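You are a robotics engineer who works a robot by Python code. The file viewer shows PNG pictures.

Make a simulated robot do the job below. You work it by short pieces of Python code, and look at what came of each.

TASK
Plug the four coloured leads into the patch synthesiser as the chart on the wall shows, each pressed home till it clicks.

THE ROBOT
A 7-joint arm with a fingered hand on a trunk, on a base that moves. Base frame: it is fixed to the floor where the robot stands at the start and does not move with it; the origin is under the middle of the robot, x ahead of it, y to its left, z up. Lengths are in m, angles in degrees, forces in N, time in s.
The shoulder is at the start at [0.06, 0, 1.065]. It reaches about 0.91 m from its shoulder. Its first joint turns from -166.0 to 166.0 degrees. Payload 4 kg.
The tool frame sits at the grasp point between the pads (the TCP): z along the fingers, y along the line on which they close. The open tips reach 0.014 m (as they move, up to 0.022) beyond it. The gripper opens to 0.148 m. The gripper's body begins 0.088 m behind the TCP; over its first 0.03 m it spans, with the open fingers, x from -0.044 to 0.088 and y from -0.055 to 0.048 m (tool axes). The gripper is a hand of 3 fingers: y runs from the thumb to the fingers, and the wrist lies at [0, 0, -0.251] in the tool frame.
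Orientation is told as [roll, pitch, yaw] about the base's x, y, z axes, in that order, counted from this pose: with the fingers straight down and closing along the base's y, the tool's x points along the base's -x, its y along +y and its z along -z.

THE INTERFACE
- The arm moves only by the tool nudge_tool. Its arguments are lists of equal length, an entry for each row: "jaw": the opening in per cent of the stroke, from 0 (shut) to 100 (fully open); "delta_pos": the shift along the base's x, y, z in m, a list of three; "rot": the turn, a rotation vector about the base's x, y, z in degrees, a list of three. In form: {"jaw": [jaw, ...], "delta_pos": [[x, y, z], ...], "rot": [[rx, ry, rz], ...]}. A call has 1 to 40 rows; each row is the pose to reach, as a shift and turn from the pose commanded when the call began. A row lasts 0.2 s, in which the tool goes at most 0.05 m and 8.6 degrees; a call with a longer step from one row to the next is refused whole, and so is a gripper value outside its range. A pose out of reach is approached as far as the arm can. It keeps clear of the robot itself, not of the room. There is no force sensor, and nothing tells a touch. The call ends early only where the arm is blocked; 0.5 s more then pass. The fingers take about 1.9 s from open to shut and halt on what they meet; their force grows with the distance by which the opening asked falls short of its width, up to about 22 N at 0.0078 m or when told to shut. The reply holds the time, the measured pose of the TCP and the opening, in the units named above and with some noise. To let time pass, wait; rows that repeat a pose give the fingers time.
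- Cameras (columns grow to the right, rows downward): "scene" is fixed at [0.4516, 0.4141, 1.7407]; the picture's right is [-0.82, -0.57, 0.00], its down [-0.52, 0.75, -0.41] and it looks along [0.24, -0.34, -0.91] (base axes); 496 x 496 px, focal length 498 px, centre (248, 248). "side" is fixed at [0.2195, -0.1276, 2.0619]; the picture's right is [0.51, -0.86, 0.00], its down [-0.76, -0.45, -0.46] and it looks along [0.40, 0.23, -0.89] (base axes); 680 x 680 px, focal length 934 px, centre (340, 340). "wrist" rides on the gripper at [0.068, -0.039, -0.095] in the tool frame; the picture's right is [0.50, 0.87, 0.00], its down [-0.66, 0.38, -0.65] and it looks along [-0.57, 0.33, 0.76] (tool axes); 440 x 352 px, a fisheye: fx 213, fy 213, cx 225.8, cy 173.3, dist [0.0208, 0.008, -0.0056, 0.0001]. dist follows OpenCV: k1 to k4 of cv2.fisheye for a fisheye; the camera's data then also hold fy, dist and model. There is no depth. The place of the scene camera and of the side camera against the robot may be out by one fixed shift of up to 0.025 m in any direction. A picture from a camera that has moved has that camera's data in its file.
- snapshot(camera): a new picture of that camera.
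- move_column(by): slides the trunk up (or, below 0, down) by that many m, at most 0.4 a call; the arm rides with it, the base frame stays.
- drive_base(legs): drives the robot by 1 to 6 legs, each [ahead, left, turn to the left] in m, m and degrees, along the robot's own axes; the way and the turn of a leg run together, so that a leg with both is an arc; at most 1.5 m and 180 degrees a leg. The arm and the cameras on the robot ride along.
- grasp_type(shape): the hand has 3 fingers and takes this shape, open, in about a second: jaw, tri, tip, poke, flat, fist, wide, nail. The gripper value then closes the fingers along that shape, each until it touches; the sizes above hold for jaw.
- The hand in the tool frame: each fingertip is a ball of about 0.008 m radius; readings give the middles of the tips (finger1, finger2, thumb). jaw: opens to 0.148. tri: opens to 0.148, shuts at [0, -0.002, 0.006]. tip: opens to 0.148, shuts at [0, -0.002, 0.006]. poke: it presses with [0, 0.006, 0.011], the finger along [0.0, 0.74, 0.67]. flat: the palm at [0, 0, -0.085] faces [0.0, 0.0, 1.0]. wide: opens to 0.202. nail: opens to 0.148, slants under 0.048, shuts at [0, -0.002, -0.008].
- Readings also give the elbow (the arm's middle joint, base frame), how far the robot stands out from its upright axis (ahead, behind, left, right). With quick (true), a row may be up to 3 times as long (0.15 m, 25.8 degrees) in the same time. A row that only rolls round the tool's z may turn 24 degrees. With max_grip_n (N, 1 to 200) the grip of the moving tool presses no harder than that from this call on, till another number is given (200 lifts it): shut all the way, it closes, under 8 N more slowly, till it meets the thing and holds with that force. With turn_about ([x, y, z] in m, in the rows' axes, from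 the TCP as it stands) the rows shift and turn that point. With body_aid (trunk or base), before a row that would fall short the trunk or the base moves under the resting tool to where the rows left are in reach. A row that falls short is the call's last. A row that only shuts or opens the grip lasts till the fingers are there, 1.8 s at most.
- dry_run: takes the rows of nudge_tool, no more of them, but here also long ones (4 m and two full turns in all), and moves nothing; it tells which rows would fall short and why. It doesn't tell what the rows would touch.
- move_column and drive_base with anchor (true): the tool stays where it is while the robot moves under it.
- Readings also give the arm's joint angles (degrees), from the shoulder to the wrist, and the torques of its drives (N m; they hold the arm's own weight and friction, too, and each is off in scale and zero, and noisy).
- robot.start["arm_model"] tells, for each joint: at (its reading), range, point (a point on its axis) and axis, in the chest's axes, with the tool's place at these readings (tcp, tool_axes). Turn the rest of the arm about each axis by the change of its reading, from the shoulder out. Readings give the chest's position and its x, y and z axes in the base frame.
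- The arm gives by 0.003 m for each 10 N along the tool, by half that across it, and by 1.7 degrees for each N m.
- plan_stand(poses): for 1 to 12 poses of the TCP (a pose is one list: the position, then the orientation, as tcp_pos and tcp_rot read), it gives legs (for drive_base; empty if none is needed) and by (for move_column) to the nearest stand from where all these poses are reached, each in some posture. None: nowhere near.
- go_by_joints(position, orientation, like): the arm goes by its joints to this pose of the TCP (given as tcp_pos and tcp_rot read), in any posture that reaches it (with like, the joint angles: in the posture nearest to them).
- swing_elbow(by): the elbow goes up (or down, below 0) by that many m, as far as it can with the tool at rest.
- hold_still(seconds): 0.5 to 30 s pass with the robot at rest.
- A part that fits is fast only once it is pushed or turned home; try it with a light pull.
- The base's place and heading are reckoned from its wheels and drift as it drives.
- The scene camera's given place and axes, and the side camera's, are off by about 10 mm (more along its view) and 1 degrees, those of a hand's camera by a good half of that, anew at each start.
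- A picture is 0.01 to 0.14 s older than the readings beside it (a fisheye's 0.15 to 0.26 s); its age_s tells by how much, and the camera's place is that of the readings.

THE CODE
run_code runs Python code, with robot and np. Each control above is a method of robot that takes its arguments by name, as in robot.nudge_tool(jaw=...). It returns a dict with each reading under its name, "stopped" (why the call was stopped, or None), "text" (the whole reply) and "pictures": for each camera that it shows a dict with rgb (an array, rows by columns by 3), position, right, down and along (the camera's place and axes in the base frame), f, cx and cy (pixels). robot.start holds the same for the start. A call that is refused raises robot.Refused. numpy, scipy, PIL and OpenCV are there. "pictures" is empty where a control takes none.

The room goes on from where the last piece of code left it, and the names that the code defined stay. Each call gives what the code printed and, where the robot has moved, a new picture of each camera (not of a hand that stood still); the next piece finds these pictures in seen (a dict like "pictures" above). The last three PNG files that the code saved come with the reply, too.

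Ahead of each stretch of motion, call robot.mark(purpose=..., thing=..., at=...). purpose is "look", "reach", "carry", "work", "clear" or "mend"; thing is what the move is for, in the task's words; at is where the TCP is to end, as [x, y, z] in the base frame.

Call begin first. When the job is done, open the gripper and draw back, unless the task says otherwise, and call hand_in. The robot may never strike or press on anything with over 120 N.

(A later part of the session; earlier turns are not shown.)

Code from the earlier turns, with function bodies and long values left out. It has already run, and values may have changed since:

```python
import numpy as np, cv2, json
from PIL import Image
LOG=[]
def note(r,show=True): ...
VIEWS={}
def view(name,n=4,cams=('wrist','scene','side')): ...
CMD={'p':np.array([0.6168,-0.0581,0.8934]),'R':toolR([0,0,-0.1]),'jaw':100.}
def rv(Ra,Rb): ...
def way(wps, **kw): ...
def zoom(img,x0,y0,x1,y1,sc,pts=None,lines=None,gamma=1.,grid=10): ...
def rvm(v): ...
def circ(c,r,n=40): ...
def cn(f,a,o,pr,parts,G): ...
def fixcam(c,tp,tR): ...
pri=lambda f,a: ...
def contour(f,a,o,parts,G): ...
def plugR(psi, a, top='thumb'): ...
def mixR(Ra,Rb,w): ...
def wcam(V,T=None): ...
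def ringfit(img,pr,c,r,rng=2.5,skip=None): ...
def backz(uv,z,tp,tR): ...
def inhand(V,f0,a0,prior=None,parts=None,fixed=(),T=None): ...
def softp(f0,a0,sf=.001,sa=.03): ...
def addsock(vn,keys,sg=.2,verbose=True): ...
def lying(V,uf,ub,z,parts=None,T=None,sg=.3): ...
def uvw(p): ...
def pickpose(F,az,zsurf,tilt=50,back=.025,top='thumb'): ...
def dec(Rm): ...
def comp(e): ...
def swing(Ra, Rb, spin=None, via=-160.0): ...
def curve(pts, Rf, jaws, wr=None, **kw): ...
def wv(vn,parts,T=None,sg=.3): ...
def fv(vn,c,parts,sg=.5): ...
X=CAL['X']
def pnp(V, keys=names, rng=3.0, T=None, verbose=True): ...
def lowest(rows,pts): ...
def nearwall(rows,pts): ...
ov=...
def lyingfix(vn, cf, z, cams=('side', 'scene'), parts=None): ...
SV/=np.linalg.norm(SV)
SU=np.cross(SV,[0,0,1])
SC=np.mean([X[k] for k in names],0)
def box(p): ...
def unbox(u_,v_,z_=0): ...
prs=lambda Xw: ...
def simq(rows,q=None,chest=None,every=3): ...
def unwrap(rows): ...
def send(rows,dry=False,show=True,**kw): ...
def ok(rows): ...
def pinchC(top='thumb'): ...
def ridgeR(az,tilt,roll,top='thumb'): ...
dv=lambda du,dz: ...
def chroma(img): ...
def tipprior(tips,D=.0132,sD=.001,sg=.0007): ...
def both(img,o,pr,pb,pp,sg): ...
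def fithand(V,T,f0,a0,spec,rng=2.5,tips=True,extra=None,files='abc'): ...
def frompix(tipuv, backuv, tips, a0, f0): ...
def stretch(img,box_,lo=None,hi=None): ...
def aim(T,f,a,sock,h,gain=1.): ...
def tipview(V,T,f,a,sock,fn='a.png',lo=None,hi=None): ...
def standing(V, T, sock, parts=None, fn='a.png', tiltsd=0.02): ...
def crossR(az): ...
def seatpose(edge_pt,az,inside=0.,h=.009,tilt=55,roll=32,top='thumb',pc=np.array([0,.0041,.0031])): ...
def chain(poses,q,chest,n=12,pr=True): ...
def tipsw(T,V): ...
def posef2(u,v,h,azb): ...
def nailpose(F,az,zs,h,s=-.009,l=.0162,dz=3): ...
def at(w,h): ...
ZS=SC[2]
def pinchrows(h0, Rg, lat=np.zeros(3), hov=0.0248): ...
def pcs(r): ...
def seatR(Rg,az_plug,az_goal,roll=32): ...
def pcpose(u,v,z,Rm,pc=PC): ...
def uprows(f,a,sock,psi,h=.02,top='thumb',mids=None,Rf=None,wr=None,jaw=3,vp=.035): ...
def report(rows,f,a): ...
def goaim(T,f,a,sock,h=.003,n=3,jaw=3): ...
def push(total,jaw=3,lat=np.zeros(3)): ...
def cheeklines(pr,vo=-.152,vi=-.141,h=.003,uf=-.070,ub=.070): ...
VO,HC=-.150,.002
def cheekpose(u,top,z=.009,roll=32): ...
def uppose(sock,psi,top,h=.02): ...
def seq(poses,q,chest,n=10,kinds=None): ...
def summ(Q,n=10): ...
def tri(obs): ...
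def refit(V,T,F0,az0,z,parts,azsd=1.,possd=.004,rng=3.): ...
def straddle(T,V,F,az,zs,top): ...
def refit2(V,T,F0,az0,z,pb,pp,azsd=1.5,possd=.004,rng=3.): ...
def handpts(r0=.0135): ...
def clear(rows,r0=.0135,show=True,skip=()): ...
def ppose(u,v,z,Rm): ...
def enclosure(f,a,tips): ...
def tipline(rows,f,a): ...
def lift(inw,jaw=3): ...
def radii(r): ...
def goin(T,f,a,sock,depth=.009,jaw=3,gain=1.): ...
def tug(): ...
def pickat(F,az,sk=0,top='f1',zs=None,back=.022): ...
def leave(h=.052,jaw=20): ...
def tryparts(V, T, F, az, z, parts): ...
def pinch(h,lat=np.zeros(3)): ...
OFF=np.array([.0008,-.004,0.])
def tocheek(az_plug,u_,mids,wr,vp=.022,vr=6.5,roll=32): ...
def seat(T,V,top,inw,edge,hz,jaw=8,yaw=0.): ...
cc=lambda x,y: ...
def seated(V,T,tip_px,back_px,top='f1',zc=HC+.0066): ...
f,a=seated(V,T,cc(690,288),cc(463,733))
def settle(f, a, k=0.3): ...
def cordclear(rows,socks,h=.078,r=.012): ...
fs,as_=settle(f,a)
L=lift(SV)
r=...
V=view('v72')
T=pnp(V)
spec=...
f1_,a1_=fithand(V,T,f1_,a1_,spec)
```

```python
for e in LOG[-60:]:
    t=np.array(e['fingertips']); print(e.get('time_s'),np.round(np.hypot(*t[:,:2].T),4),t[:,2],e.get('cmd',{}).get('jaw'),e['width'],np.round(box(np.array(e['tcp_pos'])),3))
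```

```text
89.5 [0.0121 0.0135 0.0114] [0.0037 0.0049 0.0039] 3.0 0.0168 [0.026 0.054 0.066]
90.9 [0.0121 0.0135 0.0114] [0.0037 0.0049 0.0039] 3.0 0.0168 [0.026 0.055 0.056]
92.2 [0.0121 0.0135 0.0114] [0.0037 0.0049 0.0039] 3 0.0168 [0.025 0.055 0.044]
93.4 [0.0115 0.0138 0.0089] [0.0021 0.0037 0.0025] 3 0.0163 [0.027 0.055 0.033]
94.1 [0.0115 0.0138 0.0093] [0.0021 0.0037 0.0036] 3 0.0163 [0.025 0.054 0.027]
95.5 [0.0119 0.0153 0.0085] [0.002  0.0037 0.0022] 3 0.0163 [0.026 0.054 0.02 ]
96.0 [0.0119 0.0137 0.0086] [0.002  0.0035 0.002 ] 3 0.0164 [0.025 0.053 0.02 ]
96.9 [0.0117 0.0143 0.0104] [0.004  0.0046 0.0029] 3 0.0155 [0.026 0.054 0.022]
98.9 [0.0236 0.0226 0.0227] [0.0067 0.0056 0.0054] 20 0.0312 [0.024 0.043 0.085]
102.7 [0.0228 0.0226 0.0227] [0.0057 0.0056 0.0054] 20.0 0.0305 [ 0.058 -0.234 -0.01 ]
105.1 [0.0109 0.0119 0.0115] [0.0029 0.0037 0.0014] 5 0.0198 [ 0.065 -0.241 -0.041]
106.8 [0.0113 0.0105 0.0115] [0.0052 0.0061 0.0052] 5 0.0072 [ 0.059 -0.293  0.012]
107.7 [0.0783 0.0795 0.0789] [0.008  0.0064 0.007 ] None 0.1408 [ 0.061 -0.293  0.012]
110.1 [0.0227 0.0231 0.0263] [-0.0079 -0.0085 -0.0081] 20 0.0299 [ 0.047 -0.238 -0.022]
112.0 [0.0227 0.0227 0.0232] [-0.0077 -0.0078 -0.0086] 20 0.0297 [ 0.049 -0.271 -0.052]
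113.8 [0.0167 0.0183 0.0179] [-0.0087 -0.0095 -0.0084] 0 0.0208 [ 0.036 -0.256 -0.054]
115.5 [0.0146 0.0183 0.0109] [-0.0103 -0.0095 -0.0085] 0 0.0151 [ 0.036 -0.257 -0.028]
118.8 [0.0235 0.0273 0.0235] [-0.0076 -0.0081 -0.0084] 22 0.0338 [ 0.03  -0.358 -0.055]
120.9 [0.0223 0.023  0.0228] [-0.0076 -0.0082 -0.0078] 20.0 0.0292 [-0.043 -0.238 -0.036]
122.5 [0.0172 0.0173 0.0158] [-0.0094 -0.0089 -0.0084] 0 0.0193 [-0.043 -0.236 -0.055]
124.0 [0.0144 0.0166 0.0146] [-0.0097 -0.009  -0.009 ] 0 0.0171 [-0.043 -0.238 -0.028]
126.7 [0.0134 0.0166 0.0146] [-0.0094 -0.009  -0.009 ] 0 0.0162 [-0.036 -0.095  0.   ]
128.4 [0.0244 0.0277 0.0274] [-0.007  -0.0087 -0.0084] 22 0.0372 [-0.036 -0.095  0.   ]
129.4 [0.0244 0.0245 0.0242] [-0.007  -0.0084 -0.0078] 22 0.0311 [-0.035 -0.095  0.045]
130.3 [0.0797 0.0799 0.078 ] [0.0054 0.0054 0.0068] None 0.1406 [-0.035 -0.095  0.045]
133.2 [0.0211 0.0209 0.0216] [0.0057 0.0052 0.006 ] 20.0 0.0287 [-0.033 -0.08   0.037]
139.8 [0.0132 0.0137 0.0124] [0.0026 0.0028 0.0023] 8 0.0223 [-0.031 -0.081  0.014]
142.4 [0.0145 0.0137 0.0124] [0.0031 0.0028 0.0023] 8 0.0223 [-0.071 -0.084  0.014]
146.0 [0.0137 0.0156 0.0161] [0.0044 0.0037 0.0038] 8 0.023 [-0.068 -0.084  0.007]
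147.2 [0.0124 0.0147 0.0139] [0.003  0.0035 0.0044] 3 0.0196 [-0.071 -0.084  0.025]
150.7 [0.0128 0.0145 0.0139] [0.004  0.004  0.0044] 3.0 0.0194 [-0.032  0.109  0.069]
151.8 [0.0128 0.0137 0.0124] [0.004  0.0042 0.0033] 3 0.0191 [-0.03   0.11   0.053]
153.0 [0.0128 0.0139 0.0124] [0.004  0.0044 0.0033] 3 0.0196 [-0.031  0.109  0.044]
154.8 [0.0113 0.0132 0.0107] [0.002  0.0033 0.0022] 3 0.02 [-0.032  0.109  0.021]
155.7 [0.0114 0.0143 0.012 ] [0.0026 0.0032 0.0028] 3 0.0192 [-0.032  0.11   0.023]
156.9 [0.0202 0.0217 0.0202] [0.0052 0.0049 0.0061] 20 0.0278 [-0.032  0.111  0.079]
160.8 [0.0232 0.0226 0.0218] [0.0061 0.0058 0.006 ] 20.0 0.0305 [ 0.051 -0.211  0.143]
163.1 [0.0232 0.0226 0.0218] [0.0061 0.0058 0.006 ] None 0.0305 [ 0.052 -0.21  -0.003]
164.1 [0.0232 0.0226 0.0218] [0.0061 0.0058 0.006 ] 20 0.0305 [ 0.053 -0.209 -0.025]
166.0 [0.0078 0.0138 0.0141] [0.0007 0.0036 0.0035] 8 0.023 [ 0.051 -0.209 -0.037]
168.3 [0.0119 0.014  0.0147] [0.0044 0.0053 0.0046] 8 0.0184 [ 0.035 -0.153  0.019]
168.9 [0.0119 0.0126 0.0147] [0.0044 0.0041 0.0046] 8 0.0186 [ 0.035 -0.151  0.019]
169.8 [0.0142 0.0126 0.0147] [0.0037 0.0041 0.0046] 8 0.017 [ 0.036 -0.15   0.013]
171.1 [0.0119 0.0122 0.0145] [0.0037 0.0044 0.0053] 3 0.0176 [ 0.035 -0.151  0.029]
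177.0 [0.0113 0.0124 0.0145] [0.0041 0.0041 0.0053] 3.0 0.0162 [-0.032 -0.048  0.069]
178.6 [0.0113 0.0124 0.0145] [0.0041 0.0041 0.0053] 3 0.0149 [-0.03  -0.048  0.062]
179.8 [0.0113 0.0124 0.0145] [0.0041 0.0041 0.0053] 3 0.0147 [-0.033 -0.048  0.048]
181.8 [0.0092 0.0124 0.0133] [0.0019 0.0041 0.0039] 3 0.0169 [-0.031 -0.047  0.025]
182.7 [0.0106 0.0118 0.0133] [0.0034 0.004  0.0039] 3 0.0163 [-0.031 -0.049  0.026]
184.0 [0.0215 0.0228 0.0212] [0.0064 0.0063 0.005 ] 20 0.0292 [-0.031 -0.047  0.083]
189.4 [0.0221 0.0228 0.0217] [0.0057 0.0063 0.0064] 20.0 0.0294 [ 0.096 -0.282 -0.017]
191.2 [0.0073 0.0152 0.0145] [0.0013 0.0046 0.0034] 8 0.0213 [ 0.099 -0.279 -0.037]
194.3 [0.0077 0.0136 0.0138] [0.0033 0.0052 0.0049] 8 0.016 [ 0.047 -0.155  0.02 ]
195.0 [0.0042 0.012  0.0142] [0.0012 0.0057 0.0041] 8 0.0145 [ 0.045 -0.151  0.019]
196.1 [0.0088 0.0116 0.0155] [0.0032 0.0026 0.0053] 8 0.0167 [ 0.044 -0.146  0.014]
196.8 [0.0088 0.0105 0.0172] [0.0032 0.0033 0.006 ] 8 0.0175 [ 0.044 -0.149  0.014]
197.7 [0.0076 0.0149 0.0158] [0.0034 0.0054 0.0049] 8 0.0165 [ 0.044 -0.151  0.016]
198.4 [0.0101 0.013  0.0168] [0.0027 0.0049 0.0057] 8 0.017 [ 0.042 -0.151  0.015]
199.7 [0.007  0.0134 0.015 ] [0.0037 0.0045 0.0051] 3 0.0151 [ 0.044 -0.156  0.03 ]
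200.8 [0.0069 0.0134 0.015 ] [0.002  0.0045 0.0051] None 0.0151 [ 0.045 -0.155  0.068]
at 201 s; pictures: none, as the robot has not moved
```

```python
r=robot.hold_still(seconds=1.5); note(r,False); print(r['time_s'],radii(r))
V2=view('v73',cams=('wrist',))
f2_,a2_=fithand(V2,T,f1_,a1_,spec); enclosure(f2_,a2_,V2['r']['fingertips']); print((f2_-f1_)*1000,a2_-a1_,((f2_-.024*a2_)-(f1_-.024*a1_))*1000)
d=np.abs(V2['wrist']['f32']-V['wrist']['f32'])*5
A=zoom(d,170,100,280,230,6); B=zoom(V2['wrist']['f32'],170,100,280,230,6,gamma=.8)
im=Image.new('RGB',(A.width*2,A.height)); im.paste(A,(0,0)); im.paste(B,(A.width,0)); im.save('a.png')
print(list(VIEWS)[-16:]); print([ (k,VIEWS[k]['r']['time_s']) for k in list(VIEWS)[-16:]])
```

```text
202.3 [0.0066 0.0134 0.015 ]
f [ 0.0041 -0.      0.0277] a [0.3738 0.132  0.9181] theta 23.4 tip [0.0151 0.0039 0.0548] cost 8.2 tip dist [0.0124 0.012  0.0128] axial [-0.0213 -0.0262 -0.0243]
gaps between the tips, round the barrel [ 87. 174.  98.]
[-0.0779 -0.0442  0.3531] [ 0.004  -0.0079 -0.0005] [-0.1744  0.1458  0.3641]
['v58', 'v59', 'v60', 'v61', 'v62', 'v63', 'v64', 'v65', 'v66', 'v67', 'v68', 'v69', 'v70', 'v71', 'v72', 'v73']
[('v58', 177.0), ('v59', 178.6), ('v60', 179.8), ('v61', 181.8), ('v62', 182.7), ('v63', 184.0), ('v64', 189.4), ('v65', 191.2), ('v66', 194.3), ('v67', 196.1), ('v68', 196.8), ('v69', 197.7), ('v70', 198.4), ('v71', 198.4), ('v72', 200.8), ('v73', 202.3)]
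at 202 s; pictures: scene, wrist, side, a.png
```

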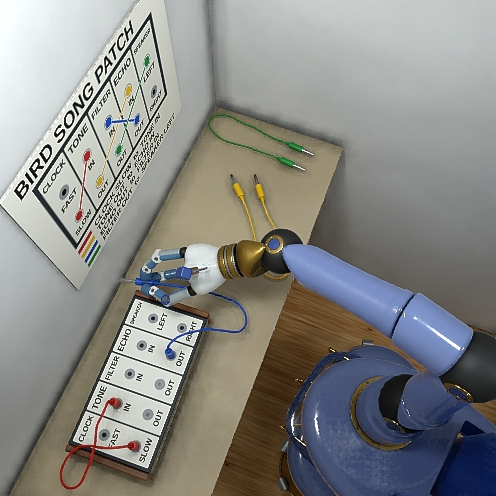

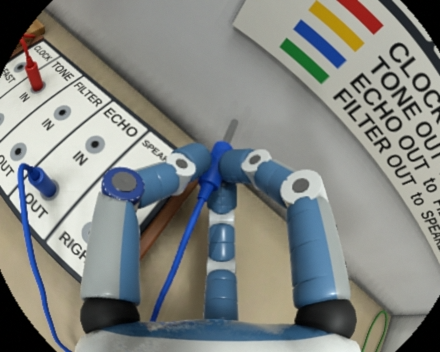

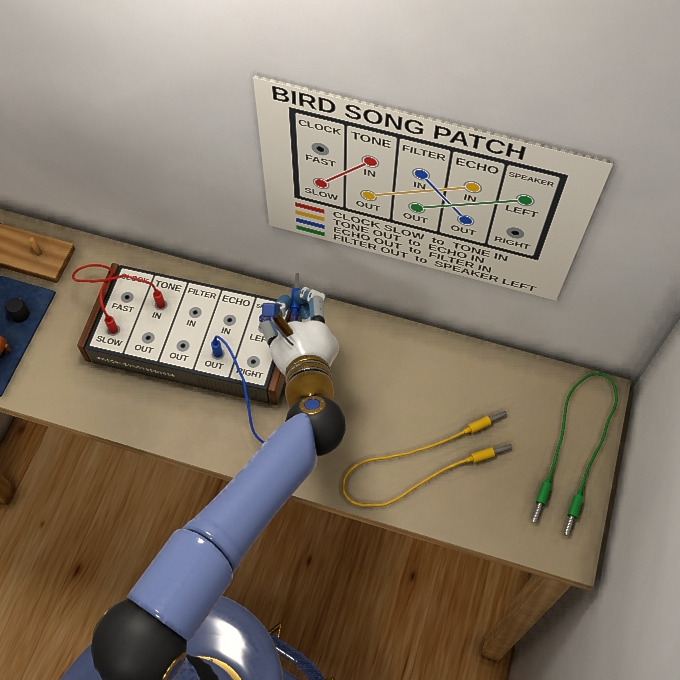

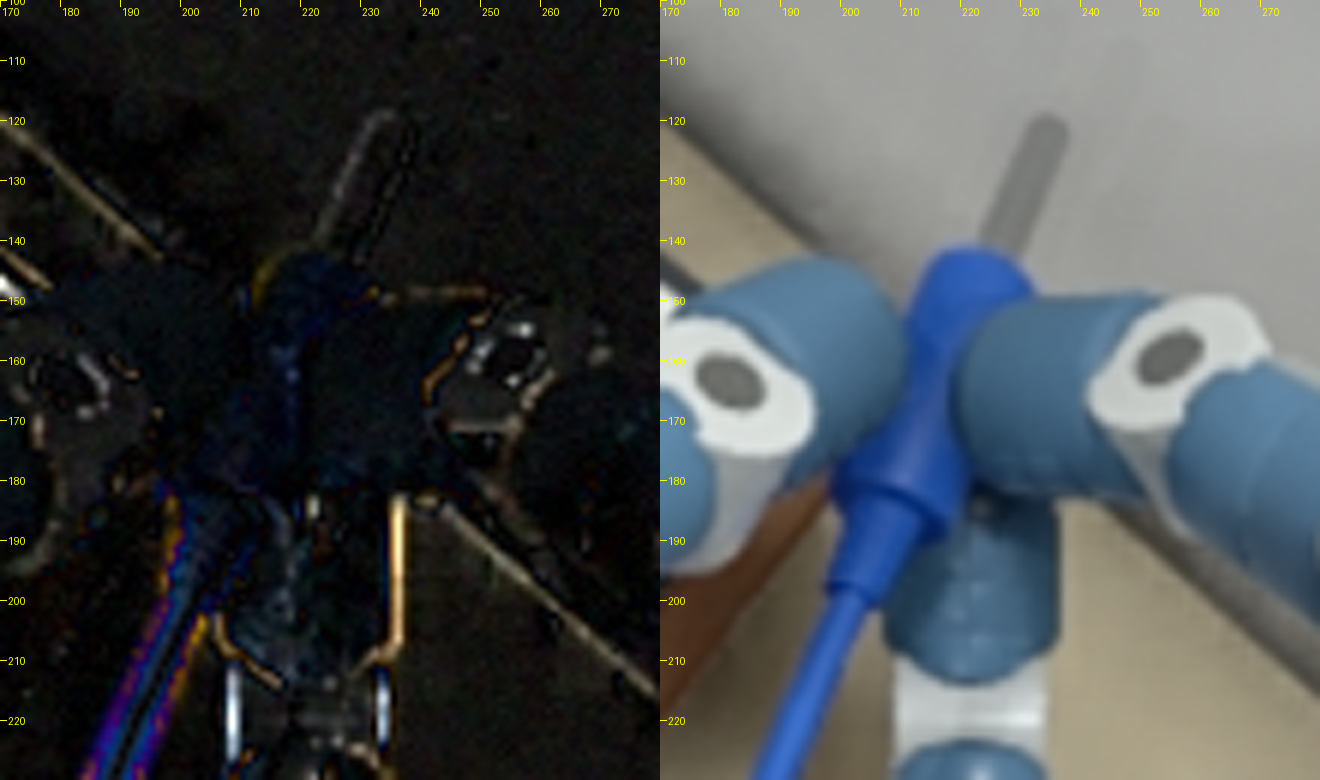

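```python
print([ (k,VIEWS[k]['r']['time_s']) for k in list(VIEWS)[-24:-14]])
ims=[]
for k in ('v57','v70'):
    Vk=VIEWS[k]; Tk=pnp(Vk); tw=tipsw(Tk,Vk); print(k,Vk['r']['time_s'],'tips box rel edge',[((box(t)-[0,VO,HC])*1000).round(1).tolist() for t in tw], 'tcp',(box(Tk[0])*1000).round(1), 'zaxis',box(SC+Tk[1][:,2]).round(3),'x',box(SC+Tk[1][:,0]).round(3))
    ims.append(zoom(Vk['wrist']['f32'],170,100,280,230,6,gamma=.8,lines=[circ(np.array(t),.008) for t in Vk['r']['fingertips']]))
Tk=pnp(VIEWS['v70']); print('plug v70',(box(Tk[0]+Tk[1]@f)-[0,VO,HC])*1000,(box(Tk[0]+Tk[1]@(f-.032*a))-[0,VO,HC])*1000)
im=Image.new('RGB',(ims[0].width*2,ims[0].height)); im.paste(ims[0],(0,0)); im.paste(ims[1],(ims[0].width,0)); im.save('a.png')
for e in LOG[-24:]:
    if 'cmd' in e: print(e['time_s'],(box(e['cmd']['p'])*1000).round(1),(box(np.array(e['tcp_pos']))*1000).round(1),e['joint torques'])
```

```text
[('v50', 154.8), ('v51', 155.7), ('v52', 160.8), ('v53', 163.1), ('v54', 164.1), ('v55', 166.0), ('v56', 168.3), ('v57', 169.8), ('v58', 177.0), ('v59', 178.6)]
pnp ['TIN', 'FIN', 'EIN', 'LEFT', 'EOUT', 'RIGHT'] shift mm [ 0.6 -3.  -1.2] deg [0.14 0.09 0.06] cost 4.7
v57 169.8 tips box rel edge [[45.7, -7.5, 18.2], [35.8, -9.7, -2.1], [33.4, 11.9, 9.0]] tcp [  34.6 -153.4   11.5] zaxis [ 0.82   0.347 -0.454] x [0.46  0.072 0.885]
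pnp ['TIN', 'FIN', 'EIN', 'LEFT', 'EOUT', 'RIGHT'] shift mm [-0.2 -2.2  0.6] deg [0.12 0.17 0.07] cost 4.9
v70 198.4 tips box rel edge [[50.4, -6.0, 19.0], [45.4, -9.7, -0.6], [42.3, 13.8, 10.7]] tcp [  43.1 -153.9   13.8] zaxis [ 0.856  0.337 -0.392] x [0.393 0.07  0.917]
pnp ['TIN', 'FIN', 'EIN', 'LEFT', 'EOUT', 'RIGHT'] shift mm [-0.2 -2.2  0.6] deg [0.12 0.17 0.07] cost 4.9
plug v70 [67.2944  5.4422  7.2353] [35.7589  0.013   7.43  ]
164.1 [  52.3 -208.5  -24.5] [  52.7 -208.8  -24.8] [0.07, -7.83, 0.18, -7.16, 0.26, -0.64, 0.08]
166.0 [  52.3 -208.5  -38.6] [  51.2 -209.5  -37. ] [0.96, -6.67, -0.62, -5.33, -0.04, -0.41, -0.01]
168.3 [  35.4 -153.3   20.8] [  35.4 -153.5   19.4] [0.27, -7.39, -0.02, -7.35, 0.56, -0.03, 0.06]
168.9 [  35.4 -150.    18.8] [  35.5 -151.1   19.1] [-0.34, -7.4, 0.47, -6.13, 0.49, -0.04, 0.04]
169.8 [  35.4 -147.5   10.7] [  35.9 -150.1   13.2] [-1.02, -5.31, 1.45, -4.09, 0.08, 0.46, 0.04]
171.1 [  35.4 -150.5   28.7] [  34.6 -151.    28.9] [0.03, -7.42, 0.0, -6.82, 0.74, -0.25, 0.03]
177.0 [-29.8 -46.   72.3] [-31.8 -47.8  69.3] [0.5, -10.49, 0.44, -6.23, -0.47, -0.24, 0.06]
178.6 [-31.1 -47.5  63.1] [-30.3 -48.3  61.9] [-0.27, -11.08, 0.7, -5.96, -0.35, -0.1, 0.0]
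179.8 [-31.5 -47.4  49.5] [-33.  -47.9  47.6] [-0.27, -10.64, 0.97, -5.93, -0.36, -0.16, 0.06]
181.8 [-30.7 -46.2  19. ] [-31.1 -46.9  25.2] [-0.66, -2.76, 0.98, 0.09, 1.34, 0.48, 0.04]
182.7 [-30.7 -46.2  31. ] [-30.9 -48.6  26.2] [1.3, -14.98, 0.29, -9.14, -1.4, -1.02, 0.05]
184.0 [-30.7 -46.2  83. ] [-30.8 -47.   83. ] [-0.08, -11.96, 0.62, -5.2, -0.37, -0.26, 0.07]
189.4 [  97.2 -280.4  -15.8] [  96.2 -282.3  -16.8] [0.57, -12.31, 0.05, -6.64, -0.45, -0.45, 0.03]
191.2 [  98.5 -279.4  -39. ] [  98.7 -279.   -37.2] [1.07, -8.36, -0.95, -4.32, -0.08, 0.38, -0.01]
194.3 [  45.2 -151.2   20.3] [  47.2 -154.6   19.6] [0.01, -7.15, 0.38, -4.84, 0.14, 0.37, 0.02]
195.0 [  44.6 -148.6   19.1] [  44.6 -151.2   18.8] [-0.94, -5.86, 1.05, -4.89, 0.08, 0.51, 0.1]
196.1 [  44.6 -146.1   11. ] [  44.2 -146.4   14.3] [-1.28, -1.3, 1.45, -0.37, -1.09, 0.33, 0.03]
196.8 [  44.6 -149.6   11.5] [  43.9 -148.7   14.4] [1.2, -1.81, -0.82, -1.53, -1.02, -0.36, 0.0]
197.7 [  44.6 -150.6   17.5] [  43.9 -151.1   15.6] [0.87, -6.56, -0.61, -4.89, 0.12, 0.04, -0.01]
198.4 [  44.6 -151.    11.7] [  42.4 -151.4   14.8] [0.68, -3.29, -0.53, -2.29, -0.67, -0.36, -0.02]
199.7 [  44.6 -154.    29.7] [  44.4 -156.3   30.1] [0.03, -7.55, -0.04, -6.85, 0.74, -0.09, 0.04]
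at 202 s; pictures: a.png
```

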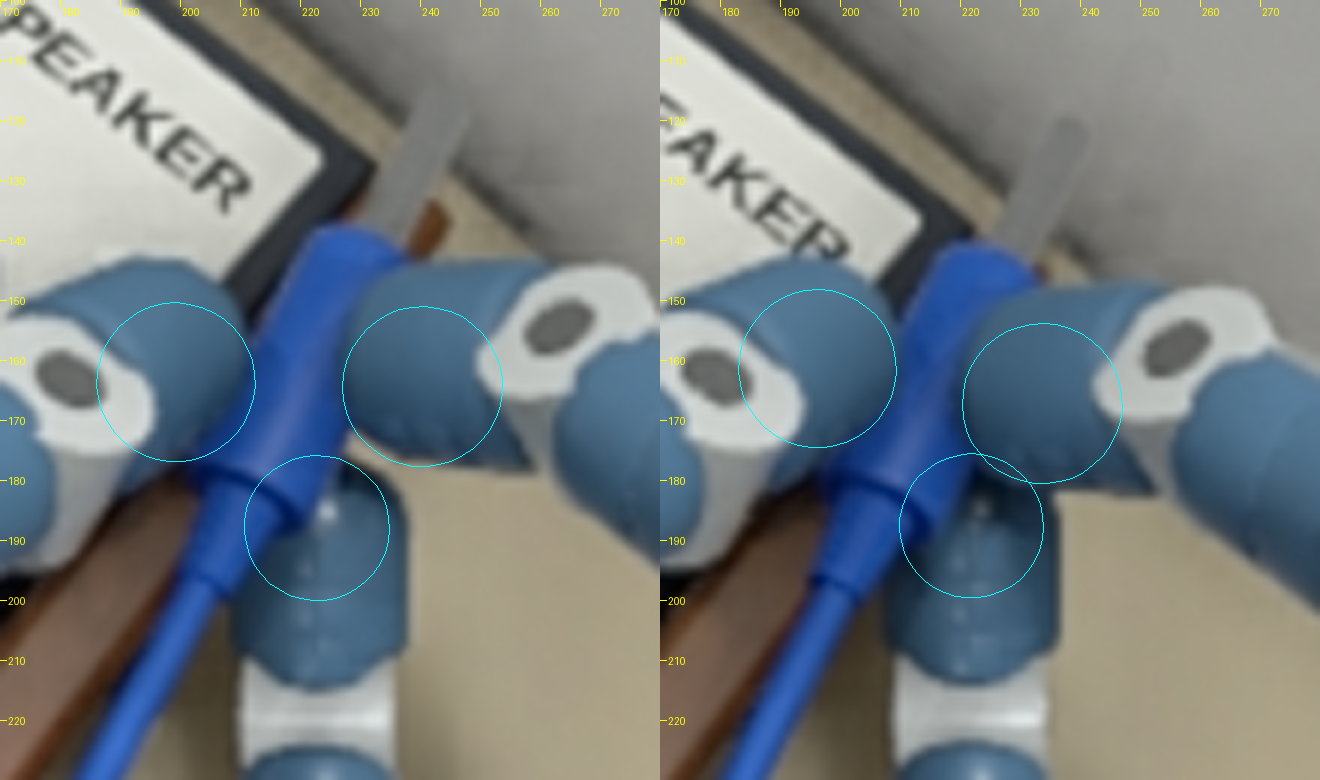

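```python
def edgeR(a,R0,ang=122.):
    # hand turned so that the held axis lies along the cheek and finger1 stands at ang in the (left, up) plane
    w=R0@a; ax=np.cross(w,SU); R1=rvm(ax/max(np.linalg.norm(ax),1e-9)*np.arcsin(np.linalg.norm(ax)))@R0
    e=R1@np.array([.866,.5,0]); cur=np.degrees(np.arctan2(e[2],e@SV))
    return rvm(SU*np.radians(ang-cur))@R1,cur
f,a=f2_,a2_
Rs,cur=edgeR(a,CMD['R']); print(cur,rv(Rs,CMD['R']))
cp=f-.024*a
tips=np.array(V2['r']['fingertips'])
print('tips rel plug',[(box(SC+Rs@(t-cp))*1000).round(1).tolist() for t in tips])
nomt=lambda r,z=.0045:np.array([[.866*r,.5*r,z],[-.866*r,.5*r,z],[0,-r,z]])
cc_=np.array([0,0,.0045]); print('hand centre rel plug',(box(SC+Rs@(cc_-cp))*1000).round(1))
for r_ in(.0132,.0155): print(r_,[(box(SC+Rs@(t-cc_))*1000).round(1).tolist() for t in nomt(r_)])
OFF=np.array([.001,-.004,0])
hov=pcpose(.036,VO-.002,HC+.0066+.006,Rs,cp)
rows=way([(hov+[0,0,.02],Rs,3),(hov,Rs,3)],vp=.02)
clear(rows); simq(rows,every=2); print(ok(rows))
```

```text
123.0738744470431 [ -0.4707  -2.1538 -11.9217]
tips rel plug [[2.7, -6.7, 10.4], [-2.2, -10.4, -6.0], [-0.3, 11.7, 5.3]]
hand centre rel plug [ 1.2 -3.3  4.9]
0.0132 [[5.1, -6.4, 10.3], [-3.4, -6.6, -10.9], [-1.7, 13.1, 0.6]]
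0.0155 [[6.0, -7.6, 12.1], [-4.0, -7.8, -12.8], [-2.0, 15.3, 0.7]]
1:synth/f21 40 | 2:synth/f21 31 | 3:synth/f21 17 | 4:synth/f20 10 | 5:synth/f20 6
1 [  2.  -5.   1. 112.  74.  35.   7.] 0.0
3 [ -0.  -9.   4. 122.  90.  19.  -4.] 0.0
5 [  0.  -8.   5. 125. 100.  20. -15.] 0.0
every row is in reach
True
at 202 s; pictures: scene, wrist, side
```

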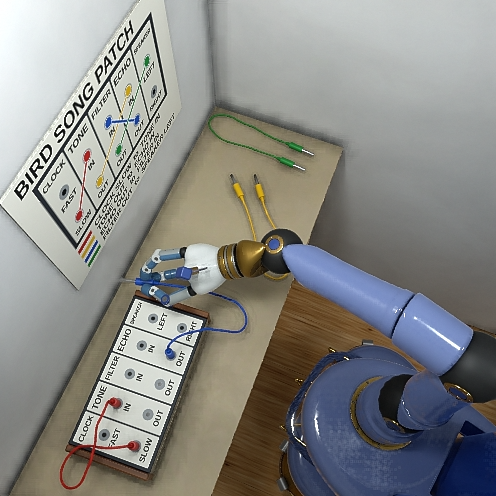

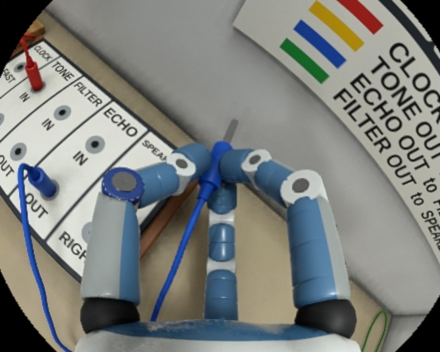

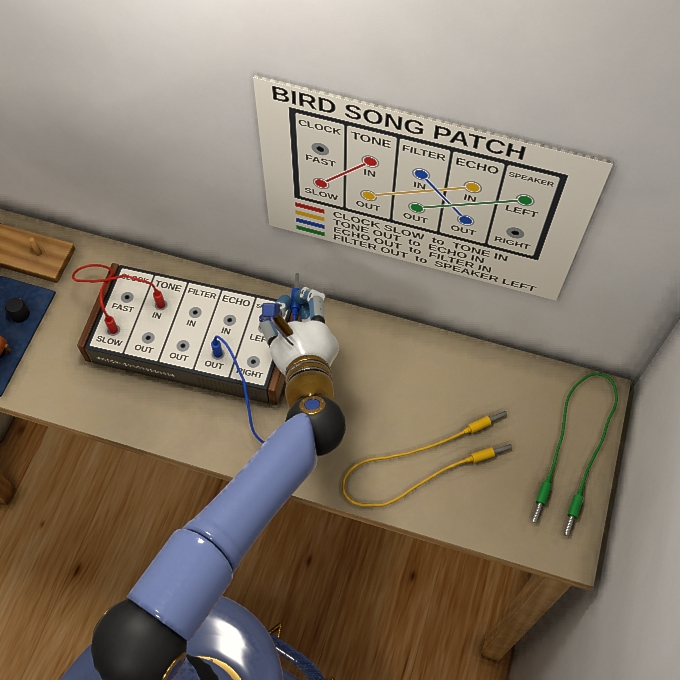

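```python
robot.mark(purpose='mend',thing='blue lead',at=[float(v) for v in hov])
r=send(rows); print(radii(r))
V=view('v74'); T=pnp(V)
f,a=fithand(V,T,f,a,spec); enclosure(f,a,V['r']['fingertips'])
rel=lambda p:((box(p)-[0,VO,HC])*1000).round(1)
print('plug front',rel(T[0]+T[1]@f),'back',rel(T[0]+T[1]@(f-.032*a)),'centre',rel(T[0]+T[1]@cc_),'tips',[rel(t).tolist() for t in tipsw(T,V)],'OFF',T[0]-CMD['p'])
zoom(V['wrist']['f32'],150,90,290,240,7,gamma=.8,lines=cheeklines(wcam(V,T),vo=VO,vi=-.14,h=HC,uf=-.068,ub=.078)).save('b.png')
```

```text
t 203.8 err mm [ 0.8 -0.2  0.3] deg [-0.1 -0.1 -0.2] w 0.0151 tips [[5.8, 3.4, 2.4], [-11.4, 7.1, 4.5], [0.0, -15.0, 5.1]] 
  q [-1.1, -8.2, 3.7, 124.6, 99.7, 19.5, -15.1] tau [0.25, -5.99, -0.03, -7.24, 0.43, 0.36, 0.03]
[0.0067 0.0134 0.015 ]
pnp ['FIN', 'EIN', 'LEFT', 'EOUT'] shift mm [ 0.5 -2.8  0.3] deg [ 0.08  0.04 -0.06] cost 2.4
f [ 0.0043 -0.0004  0.0272] a [0.3573 0.1338 0.9244] theta 22.4 tip [0.0149 0.0036 0.0545] cost 22.4 tip dist [0.0124 0.0127 0.0122] axial [-0.0219 -0.0256 -0.024 ]
gaps between the tips, round the barrel [168. 104.  87.]
plug front [58.8 -1.4 12.6] back [26.8 -1.3 13.2] centre [36.4 -4.9 17.1] tips [[37.1, -8.5, 23.1], [33.0, -12.1, 6.2], [35.0, 10.0, 17.5]] OFF [ 0.0001 -0.0039 -0.0004]
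at 204 s; pictures: scene, wrist, side, a.png, b.png
```

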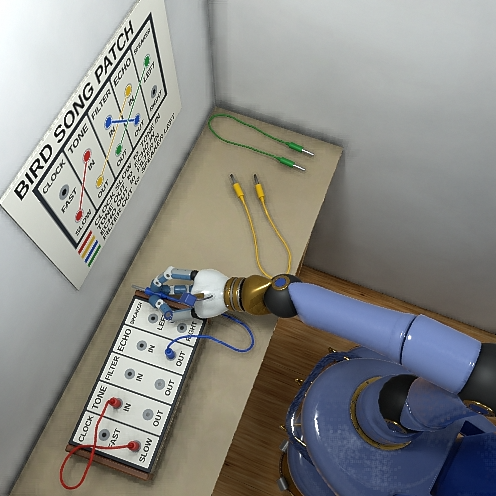

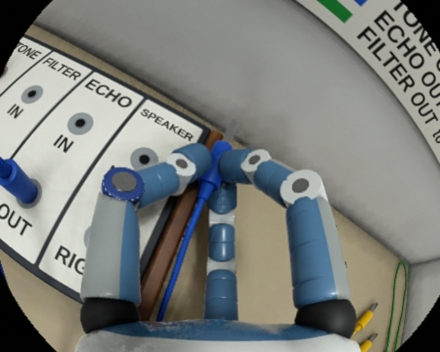

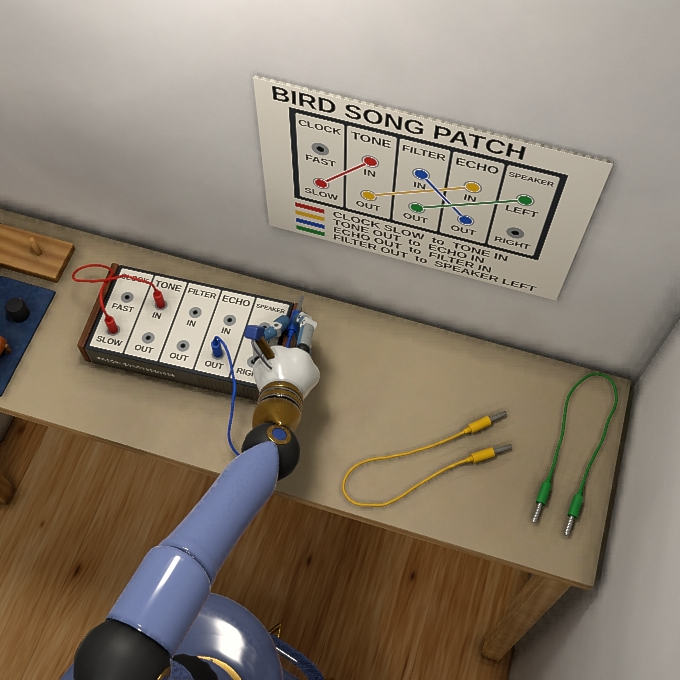

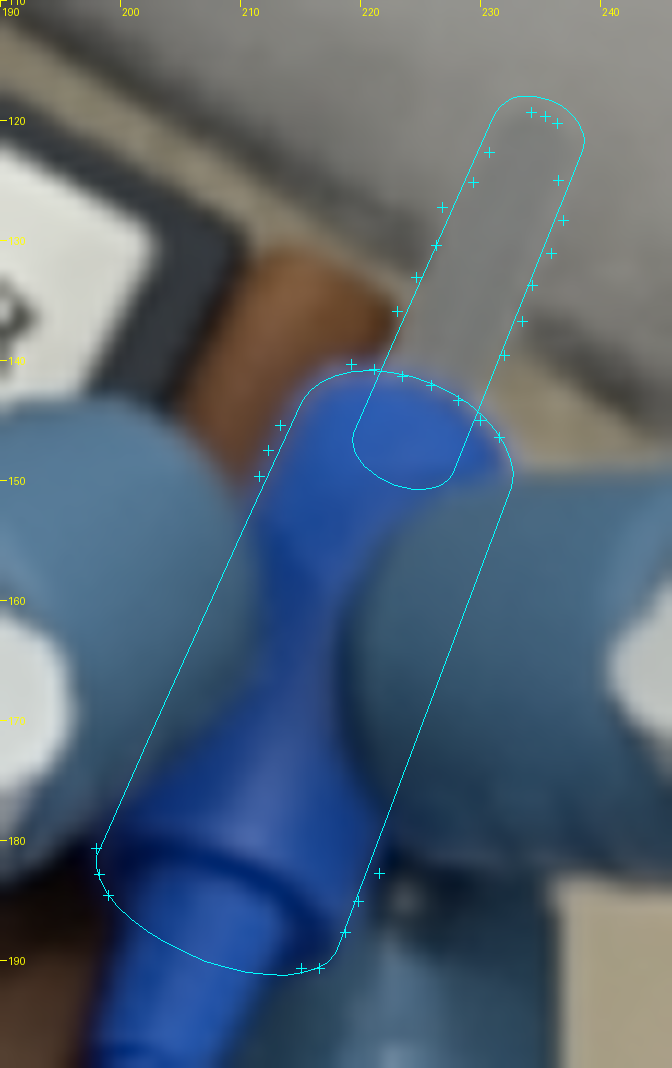

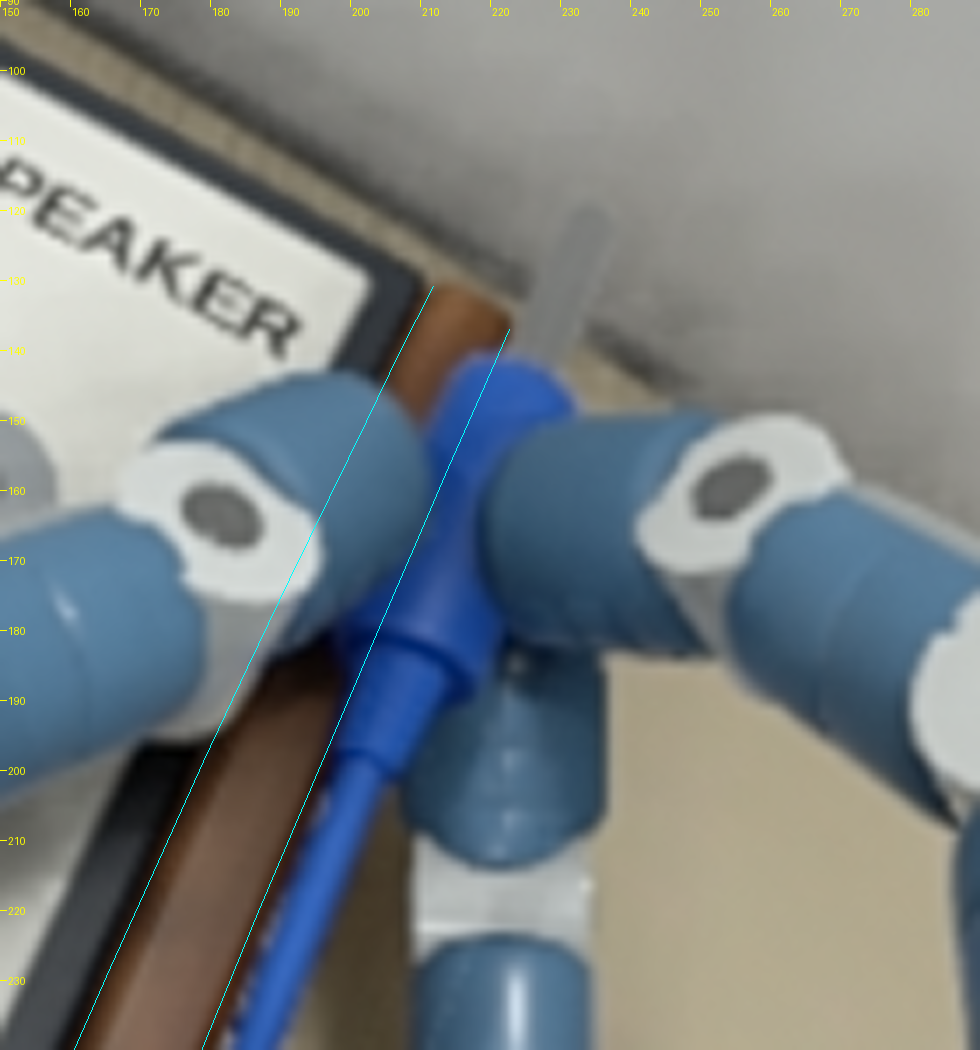

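```python
pb_=CMD['p'].copy(); Rm=CMD['R']
rows=[(pb_+x*1e-3*SV+[0,0,z*1e-3],Rm,j) for x,z,j in [(.6,-4,3),(.9,-6.5,3),(1.2,-7.3,3),(2.2,-9.2,10),(2.7,-10.1,10)]]
r=send(rows); print(radii(r))
V=view('v75'); T=pnp(V)
print('centre',rel(T[0]+T[1]@cc_),'tips',[rel(t).tolist() for t in tipsw(T,V)],'OFF',T[0]-CMD['p'])
zoom(V['wrist']['f32'],170,100,280,230,8,gamma=.8,lines=[circ(np.array(t),.008) for t in V['r']['fingertips']]).save('b.png')
```

```text
t 205.3 err mm [ 0.9 -2.   3.5] deg [-0.  -0.3 -0.2] w 0.0161 tips [[8.9, 4.5, 2.7], [-11.0, 7.8, 5.5], [0.2, -16.5, 5.3]] 
  q [-1.0, -7.8, 4.1, 125.9, 105.1, 19.6, -20.6] tau [-0.77, -3.7, 1.04, -4.3, -0.07, 0.27, 0.03]
[0.01   0.0135 0.0165]
pnp ['FIN', 'EIN', 'LEFT', 'EOUT'] shift mm [-1.2 -2.5 -0.3] deg [0.02 0.02 0.08] cost 2.3
centre [35.6 -3.5  9.2] tips [[37.8, -8.2, 17.9], [33.4, -11.2, -1.7], [34.3, 12.9, 9.8]] OFF [-0.0002 -0.0054  0.0018]
at 205 s; pictures: scene, wrist, side, b.png
```

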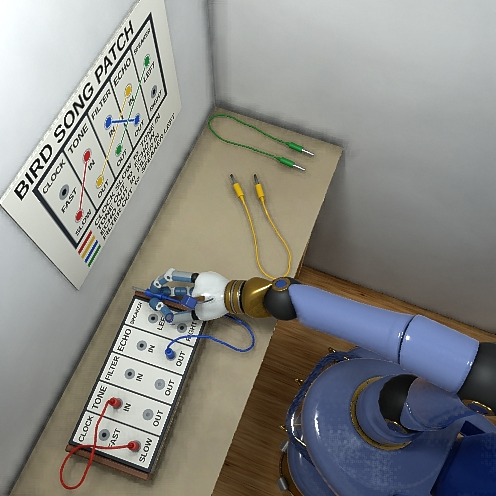

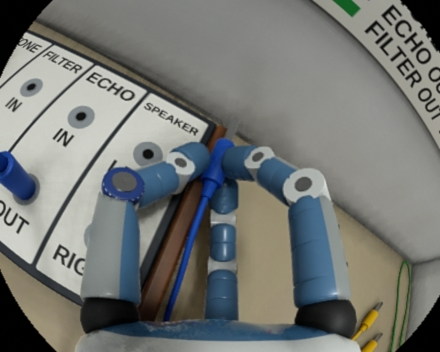

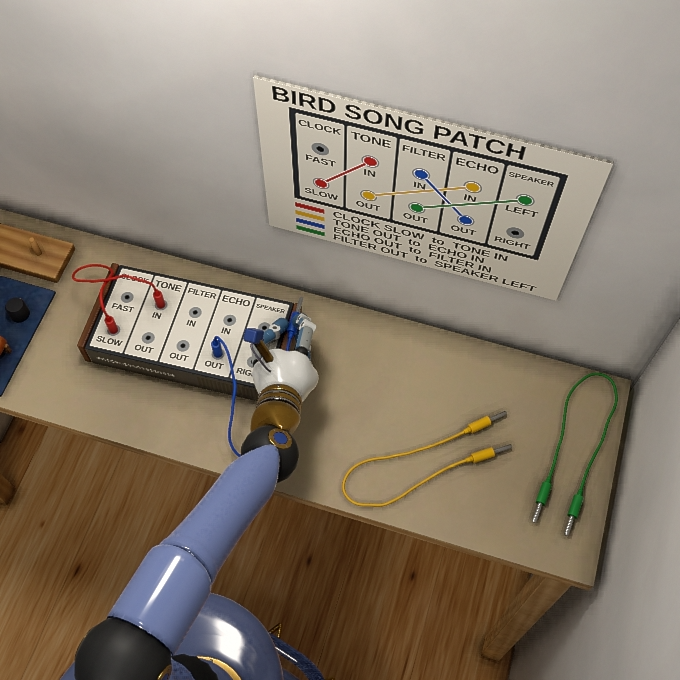

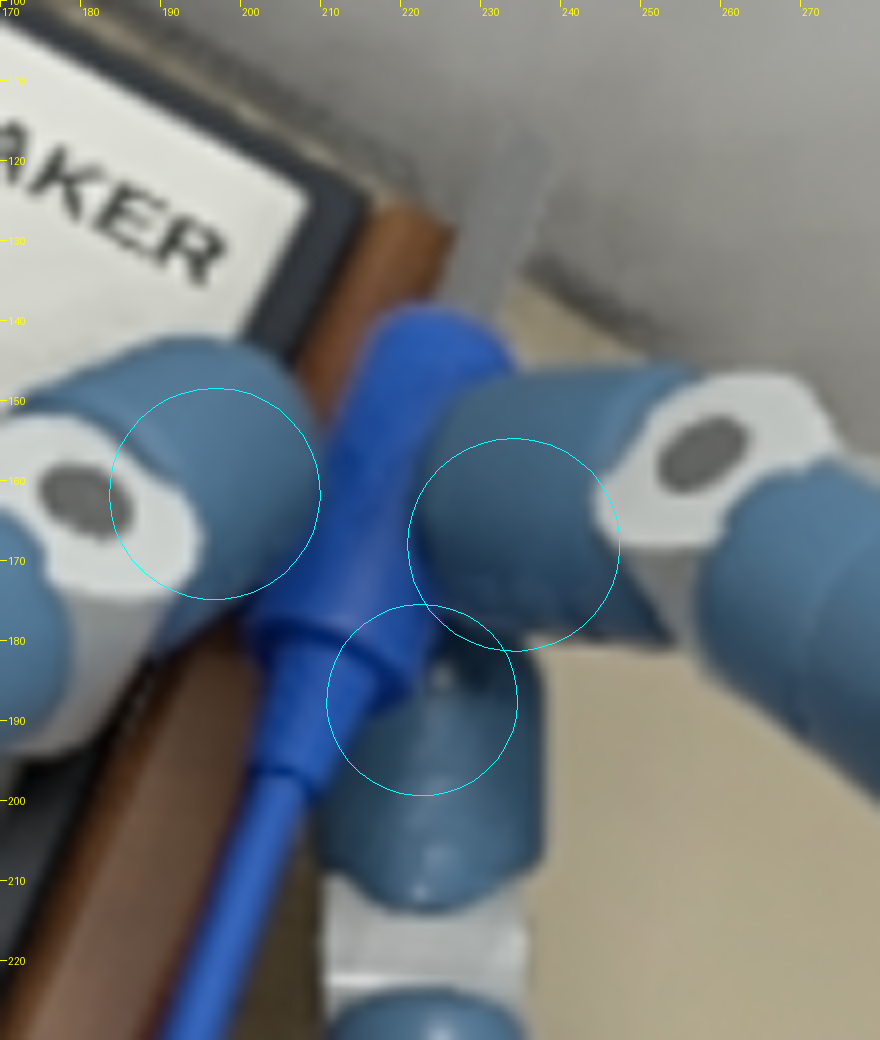

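```python
specb={'wrist':([('side','Rb',1,-.031,-.027,3),('side','Rb',-1,-.008,-.002,3),('side','Rb',-1,-.032,-.030,1),('front',[-45,-30,-15,0,15,30,45]),('back',[-110,-125,110,125])],None)}
f_,a_=frompix(np.array([235.5,120.]),np.array([211.5,181.]),V['r']['fingertips'],a,f)
f_,a_=fithand(V,T,f_,a_,specb,extra=lambda f_,a_:np.r_[((T[0]+T[1]@(f_-.016*a_))[2]-ZS-HC-.0064)/.0007,(T[1]@a_)[2]/.02]); enclosure(f_,a_,V['r']['fingertips'])
print('plug front',rel(T[0]+T[1]@f_),'back',rel(T[0]+T[1]@(f_-.032*a_)))
```

```text
f [ 0.0065 -0.0007  0.0276] a [0.3683 0.0747 0.9267] theta 22.1 tip [0.0174 0.0015 0.0549] cost 12.0 tip dist [0.0133 0.0133 0.0142] axial [-0.0218 -0.0262 -0.0241]
gaps between the tips, round the barrel [152. 112.  96.]
plug front [59.1  0.4  6.7] back [27.1 -1.4  6.9]
at 205 s; pictures: a.png
```

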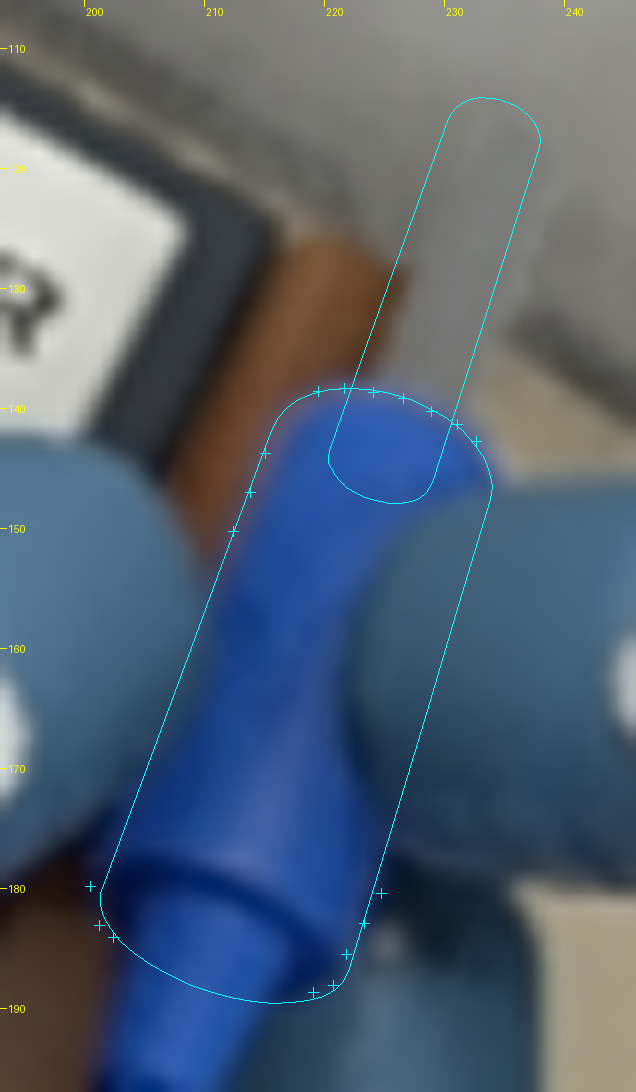

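```python
pb_=CMD['p'].copy(); Rm=CMD['R']
r=send([(pb_,Rm,12.5)]); print(radii(r))
V=view('v76',cams=('wrist',)); T=pnp(V)
print('centre',rel(T[0]+T[1]@cc_),'tips',[rel(t).tolist() for t in tipsw(T,V)],'OFF',T[0]-CMD['p'])
zoom(V['wrist']['f32'],170,100,280,230,8,gamma=.8,lines=[circ(np.array(t),.008) for t in V['r']['fingertips']]).save('b.png')
```

```text
t 205.9 err mm [ 1.2 -1.7  3.1] deg [-0.  -0.3 -0.1] w 0.0198 tips [[8.9, 5.3, 3.1], [-13.4, 8.2, 6.1], [0.1, -16.9, 5.3]] 
  q [-1.0, -7.8, 4.2, 125.8, 105.2, 19.5, -20.6] tau [-0.66, -4.16, 0.79, -4.64, -0.06, 0.33, 0.1]
[0.0104 0.0157 0.0169]
pnp ['FIN', 'EIN', 'LEFT', 'EOUT'] shift mm [-1.4 -2.4 -0.4] deg [0.02 0.02 0.04] cost 3.2
centre [35.7 -3.2  8.7] tips [[38.5, -8.5, 17.3], [33.3, -11.2, -4.7], [34.3, 13.7, 9.3]] OFF [-0.0002 -0.005   0.0014]
at 206 s; pictures: scene, wrist, side, b.png
```

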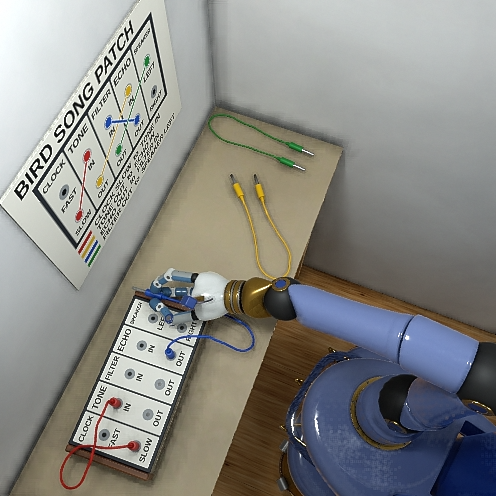

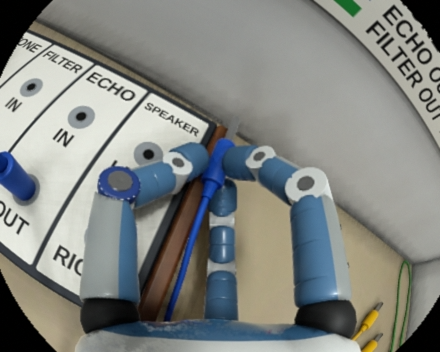

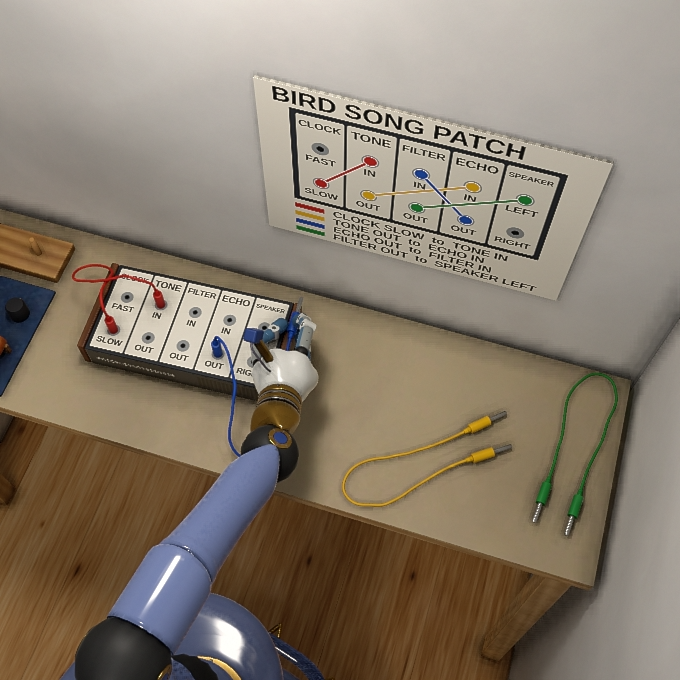

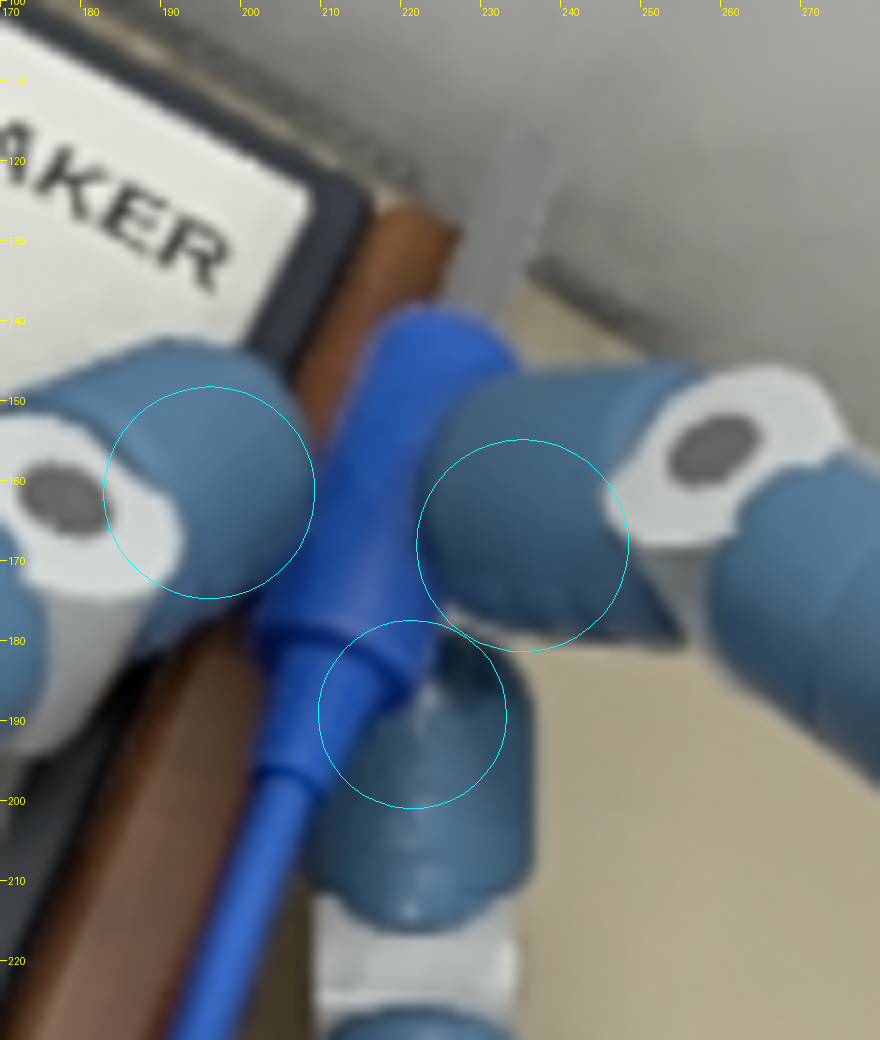

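```python
pb_=CMD['p'].copy(); Rm=CMD['R']
r=send([(pb_+.0018*SV,Rm,12.5),(pb_+.003*SV,Rm,12.5),(pb_+.003*SV+[0,0,.0003],Rm,17),(pb_+.002*SV+[0,0,.0003],Rm,17)]); print(radii(r))
V=view('v77',cams=('wrist',)); T=pnp(V)
print('centre',rel(T[0]+T[1]@cc_),'tips',[rel(t).tolist() for t in tipsw(T,V)],'OFF',T[0]-CMD['p'])
zoom(V['wrist']['f32'],170,100,280,230,8,gamma=.8,lines=[circ(np.array(t),.008) for t in V['r']['fingertips']]).save('b.png')
```

```text
t 207.2 err mm [-1.2 -0.8  1. ] deg [-0.1 -0.1 -0.2] w 0.0232 tips [[10.9, 5.8, 3.0], [-16.0, 10.1, 6.6], [0.2, -18.7, 4.8]] 
  q [-1.1, -7.9, 4.4, 126.1, 105.7, 19.3, -21.0] tau [-0.2, -4.79, 0.15, -5.45, 0.03, 0.43, 0.11]
[0.0123 0.0189 0.0187]
pnp ['FIN', 'EIN', 'EOUT'] shift mm [-1.  -0.4  0.4] deg [0.09 0.   0.13] cost 0.8
centre [35.2  0.3  7.7] tips [[38.7, -5.5, 18.2], [32.5, -9.5, -8.3], [33.1, 18.9, 8.6]] OFF [-0.0011 -0.0037  0.0001]
at 207 s; pictures: scene, wrist, side, b.png
```

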